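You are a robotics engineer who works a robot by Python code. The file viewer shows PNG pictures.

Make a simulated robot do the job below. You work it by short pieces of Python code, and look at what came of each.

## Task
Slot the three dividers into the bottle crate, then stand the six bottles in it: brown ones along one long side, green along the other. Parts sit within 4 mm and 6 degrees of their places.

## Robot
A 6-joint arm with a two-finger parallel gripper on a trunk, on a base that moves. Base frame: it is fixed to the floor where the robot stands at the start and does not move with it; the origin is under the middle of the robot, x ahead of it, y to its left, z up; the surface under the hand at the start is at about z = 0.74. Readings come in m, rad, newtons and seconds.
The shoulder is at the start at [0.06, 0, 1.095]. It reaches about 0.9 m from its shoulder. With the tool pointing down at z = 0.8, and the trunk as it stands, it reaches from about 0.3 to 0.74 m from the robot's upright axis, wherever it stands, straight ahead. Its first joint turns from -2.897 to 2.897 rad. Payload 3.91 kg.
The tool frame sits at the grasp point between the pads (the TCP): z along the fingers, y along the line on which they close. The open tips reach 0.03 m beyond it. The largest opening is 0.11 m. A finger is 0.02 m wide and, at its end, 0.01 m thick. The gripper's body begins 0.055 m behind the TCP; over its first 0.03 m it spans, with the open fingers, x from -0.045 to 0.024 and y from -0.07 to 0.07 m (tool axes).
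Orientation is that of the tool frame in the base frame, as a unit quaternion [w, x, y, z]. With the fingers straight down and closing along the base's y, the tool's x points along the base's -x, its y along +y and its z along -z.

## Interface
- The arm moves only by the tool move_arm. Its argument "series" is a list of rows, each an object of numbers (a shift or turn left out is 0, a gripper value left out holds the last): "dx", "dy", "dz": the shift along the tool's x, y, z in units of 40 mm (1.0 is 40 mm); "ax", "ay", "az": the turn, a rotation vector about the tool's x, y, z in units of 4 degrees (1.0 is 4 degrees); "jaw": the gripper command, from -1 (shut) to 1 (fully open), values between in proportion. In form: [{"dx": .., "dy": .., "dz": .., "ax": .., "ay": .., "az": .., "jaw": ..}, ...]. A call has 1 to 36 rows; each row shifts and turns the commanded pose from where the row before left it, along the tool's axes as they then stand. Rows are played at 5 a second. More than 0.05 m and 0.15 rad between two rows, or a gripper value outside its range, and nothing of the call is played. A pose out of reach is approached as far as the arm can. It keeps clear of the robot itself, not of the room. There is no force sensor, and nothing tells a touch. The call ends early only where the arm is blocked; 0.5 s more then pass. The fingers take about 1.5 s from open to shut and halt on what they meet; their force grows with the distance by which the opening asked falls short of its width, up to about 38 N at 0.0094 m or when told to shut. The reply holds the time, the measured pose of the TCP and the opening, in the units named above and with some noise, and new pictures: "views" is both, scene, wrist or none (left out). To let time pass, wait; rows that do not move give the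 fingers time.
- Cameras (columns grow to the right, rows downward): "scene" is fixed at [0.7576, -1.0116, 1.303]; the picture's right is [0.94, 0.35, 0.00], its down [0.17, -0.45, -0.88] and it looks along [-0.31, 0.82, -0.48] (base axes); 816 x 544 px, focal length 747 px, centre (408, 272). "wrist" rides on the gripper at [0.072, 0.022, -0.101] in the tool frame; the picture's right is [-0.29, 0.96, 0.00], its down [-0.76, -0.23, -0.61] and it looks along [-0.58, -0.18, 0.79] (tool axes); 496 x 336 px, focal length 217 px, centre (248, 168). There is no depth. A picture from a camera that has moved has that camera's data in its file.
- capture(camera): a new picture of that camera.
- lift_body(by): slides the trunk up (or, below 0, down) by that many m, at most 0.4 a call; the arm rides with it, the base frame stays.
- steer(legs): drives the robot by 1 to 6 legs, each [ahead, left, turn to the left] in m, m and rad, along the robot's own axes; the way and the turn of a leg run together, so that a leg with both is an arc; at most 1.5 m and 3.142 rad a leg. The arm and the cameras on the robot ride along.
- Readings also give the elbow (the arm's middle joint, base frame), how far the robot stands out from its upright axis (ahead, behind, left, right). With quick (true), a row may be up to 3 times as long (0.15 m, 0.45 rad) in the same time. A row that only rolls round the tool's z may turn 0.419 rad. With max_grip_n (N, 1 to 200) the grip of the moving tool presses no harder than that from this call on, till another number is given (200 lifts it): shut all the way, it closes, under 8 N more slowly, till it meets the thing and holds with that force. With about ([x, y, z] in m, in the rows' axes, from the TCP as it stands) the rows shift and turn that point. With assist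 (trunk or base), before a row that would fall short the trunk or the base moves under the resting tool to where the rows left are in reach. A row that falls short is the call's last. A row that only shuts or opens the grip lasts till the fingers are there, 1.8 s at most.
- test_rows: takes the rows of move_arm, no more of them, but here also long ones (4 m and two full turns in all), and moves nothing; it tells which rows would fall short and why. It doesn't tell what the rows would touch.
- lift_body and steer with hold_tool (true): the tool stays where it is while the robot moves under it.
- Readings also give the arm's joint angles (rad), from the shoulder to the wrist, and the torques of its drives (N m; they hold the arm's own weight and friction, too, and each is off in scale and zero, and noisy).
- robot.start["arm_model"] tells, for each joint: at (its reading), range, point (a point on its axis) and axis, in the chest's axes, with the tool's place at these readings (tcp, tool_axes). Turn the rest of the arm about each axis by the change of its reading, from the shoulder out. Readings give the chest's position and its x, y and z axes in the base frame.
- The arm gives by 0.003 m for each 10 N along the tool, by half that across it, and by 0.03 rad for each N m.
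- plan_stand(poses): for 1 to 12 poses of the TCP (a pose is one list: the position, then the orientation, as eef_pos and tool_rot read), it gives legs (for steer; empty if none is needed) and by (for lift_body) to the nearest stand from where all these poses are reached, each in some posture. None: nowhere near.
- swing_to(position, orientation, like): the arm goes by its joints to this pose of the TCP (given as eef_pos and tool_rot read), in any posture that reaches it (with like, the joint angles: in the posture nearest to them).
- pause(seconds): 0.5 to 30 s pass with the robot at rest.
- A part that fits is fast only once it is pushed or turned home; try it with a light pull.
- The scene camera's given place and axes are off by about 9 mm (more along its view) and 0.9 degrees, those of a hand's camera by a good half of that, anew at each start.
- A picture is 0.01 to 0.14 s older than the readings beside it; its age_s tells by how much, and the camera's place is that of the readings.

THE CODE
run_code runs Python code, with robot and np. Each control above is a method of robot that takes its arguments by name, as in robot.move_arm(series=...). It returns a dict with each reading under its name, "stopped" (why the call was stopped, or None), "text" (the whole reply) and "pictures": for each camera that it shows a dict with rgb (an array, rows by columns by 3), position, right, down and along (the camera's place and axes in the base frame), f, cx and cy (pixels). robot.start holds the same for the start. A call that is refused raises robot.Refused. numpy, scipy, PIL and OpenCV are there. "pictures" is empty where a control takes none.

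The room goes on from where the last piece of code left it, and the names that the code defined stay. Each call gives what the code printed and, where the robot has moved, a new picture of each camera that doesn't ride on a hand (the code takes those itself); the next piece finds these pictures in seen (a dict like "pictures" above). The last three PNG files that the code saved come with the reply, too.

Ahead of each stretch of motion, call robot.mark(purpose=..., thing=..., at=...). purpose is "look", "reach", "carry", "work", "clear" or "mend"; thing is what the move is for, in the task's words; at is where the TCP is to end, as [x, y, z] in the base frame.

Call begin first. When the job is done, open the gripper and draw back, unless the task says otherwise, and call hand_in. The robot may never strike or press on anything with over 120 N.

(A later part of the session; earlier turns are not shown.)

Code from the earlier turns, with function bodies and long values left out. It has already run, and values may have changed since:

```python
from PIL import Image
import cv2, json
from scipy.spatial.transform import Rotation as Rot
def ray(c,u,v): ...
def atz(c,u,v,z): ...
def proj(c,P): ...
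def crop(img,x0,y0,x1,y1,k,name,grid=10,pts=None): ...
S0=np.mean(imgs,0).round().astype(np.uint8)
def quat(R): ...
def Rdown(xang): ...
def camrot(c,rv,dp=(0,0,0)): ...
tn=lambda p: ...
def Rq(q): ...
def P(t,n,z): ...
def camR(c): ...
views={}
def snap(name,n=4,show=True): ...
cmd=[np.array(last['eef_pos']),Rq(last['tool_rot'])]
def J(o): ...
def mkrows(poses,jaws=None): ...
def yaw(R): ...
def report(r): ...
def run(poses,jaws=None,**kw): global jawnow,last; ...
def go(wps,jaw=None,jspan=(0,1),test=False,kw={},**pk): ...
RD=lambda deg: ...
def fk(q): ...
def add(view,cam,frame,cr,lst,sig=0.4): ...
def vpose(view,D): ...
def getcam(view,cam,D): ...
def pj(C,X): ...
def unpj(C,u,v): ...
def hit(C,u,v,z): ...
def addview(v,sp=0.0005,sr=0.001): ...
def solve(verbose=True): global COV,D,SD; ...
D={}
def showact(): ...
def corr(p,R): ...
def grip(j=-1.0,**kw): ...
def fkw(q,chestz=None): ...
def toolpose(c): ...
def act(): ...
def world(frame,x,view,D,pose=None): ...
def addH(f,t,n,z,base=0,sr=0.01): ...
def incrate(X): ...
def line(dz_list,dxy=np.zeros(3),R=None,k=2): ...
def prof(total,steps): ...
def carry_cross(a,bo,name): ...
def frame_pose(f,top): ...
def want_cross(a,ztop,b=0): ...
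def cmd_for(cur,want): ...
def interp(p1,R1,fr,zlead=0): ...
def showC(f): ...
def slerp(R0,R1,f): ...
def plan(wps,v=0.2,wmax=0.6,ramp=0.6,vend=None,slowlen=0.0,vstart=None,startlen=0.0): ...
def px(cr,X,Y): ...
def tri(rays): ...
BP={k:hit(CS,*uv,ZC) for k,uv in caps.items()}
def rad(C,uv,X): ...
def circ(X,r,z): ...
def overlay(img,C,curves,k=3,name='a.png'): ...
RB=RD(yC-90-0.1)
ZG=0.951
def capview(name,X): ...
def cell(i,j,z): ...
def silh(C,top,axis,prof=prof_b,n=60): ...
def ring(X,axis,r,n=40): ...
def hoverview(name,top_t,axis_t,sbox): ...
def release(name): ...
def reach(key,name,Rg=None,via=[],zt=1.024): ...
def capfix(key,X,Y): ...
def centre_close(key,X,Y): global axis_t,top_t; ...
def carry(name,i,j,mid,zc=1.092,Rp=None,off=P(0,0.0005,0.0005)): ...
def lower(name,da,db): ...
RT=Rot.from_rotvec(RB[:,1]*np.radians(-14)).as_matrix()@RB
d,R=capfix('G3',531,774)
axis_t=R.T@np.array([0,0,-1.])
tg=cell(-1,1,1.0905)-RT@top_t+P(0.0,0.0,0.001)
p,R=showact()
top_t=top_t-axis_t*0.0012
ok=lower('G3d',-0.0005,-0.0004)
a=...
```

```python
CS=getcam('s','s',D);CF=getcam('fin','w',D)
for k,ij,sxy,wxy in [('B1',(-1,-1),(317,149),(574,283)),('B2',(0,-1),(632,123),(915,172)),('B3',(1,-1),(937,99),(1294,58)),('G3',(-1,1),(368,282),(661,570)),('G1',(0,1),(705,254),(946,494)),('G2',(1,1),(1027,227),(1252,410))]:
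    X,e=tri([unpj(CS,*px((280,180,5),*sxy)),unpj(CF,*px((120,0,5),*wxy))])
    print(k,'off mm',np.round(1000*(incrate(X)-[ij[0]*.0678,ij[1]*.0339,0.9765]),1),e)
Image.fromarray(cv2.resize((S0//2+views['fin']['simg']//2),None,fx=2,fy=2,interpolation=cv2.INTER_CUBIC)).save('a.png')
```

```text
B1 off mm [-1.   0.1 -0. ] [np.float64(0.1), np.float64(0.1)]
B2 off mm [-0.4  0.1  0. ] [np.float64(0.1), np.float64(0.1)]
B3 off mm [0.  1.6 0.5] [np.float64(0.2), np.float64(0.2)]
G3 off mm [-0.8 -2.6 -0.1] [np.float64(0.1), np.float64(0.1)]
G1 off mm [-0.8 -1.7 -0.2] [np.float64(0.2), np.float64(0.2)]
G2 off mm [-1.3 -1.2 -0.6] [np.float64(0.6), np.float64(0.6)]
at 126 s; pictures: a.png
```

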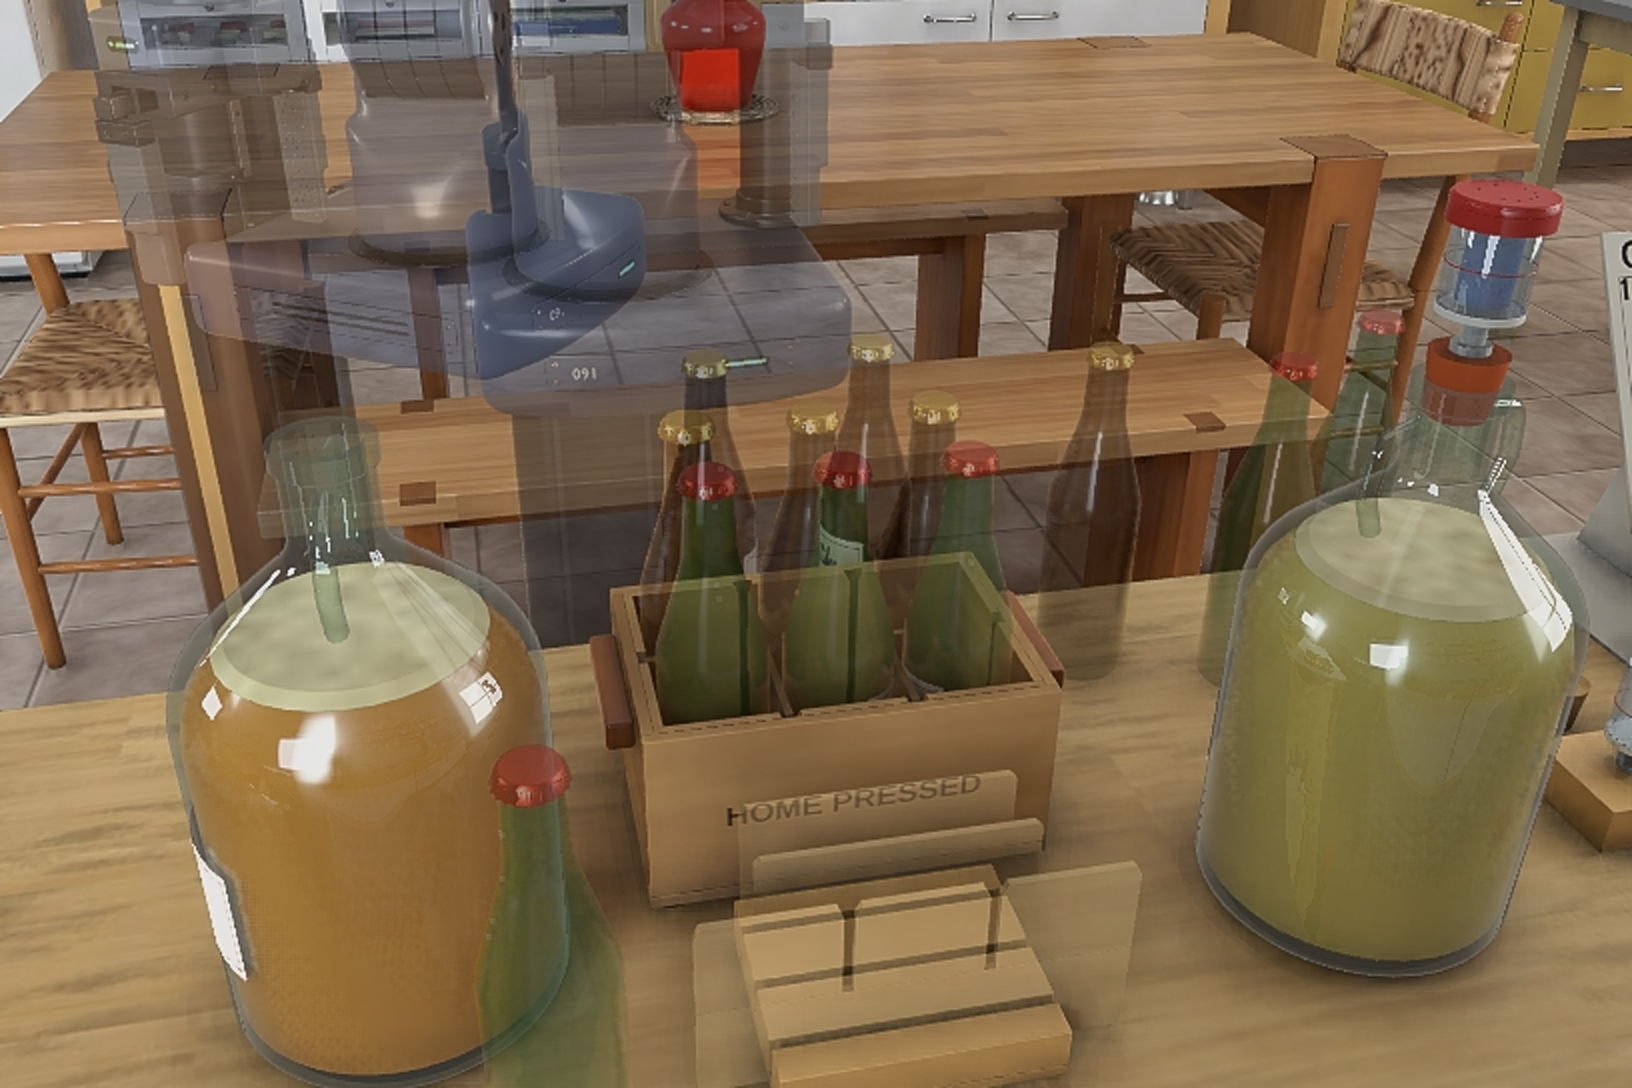

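Request:
hand_in()

```text
Handed in.
```

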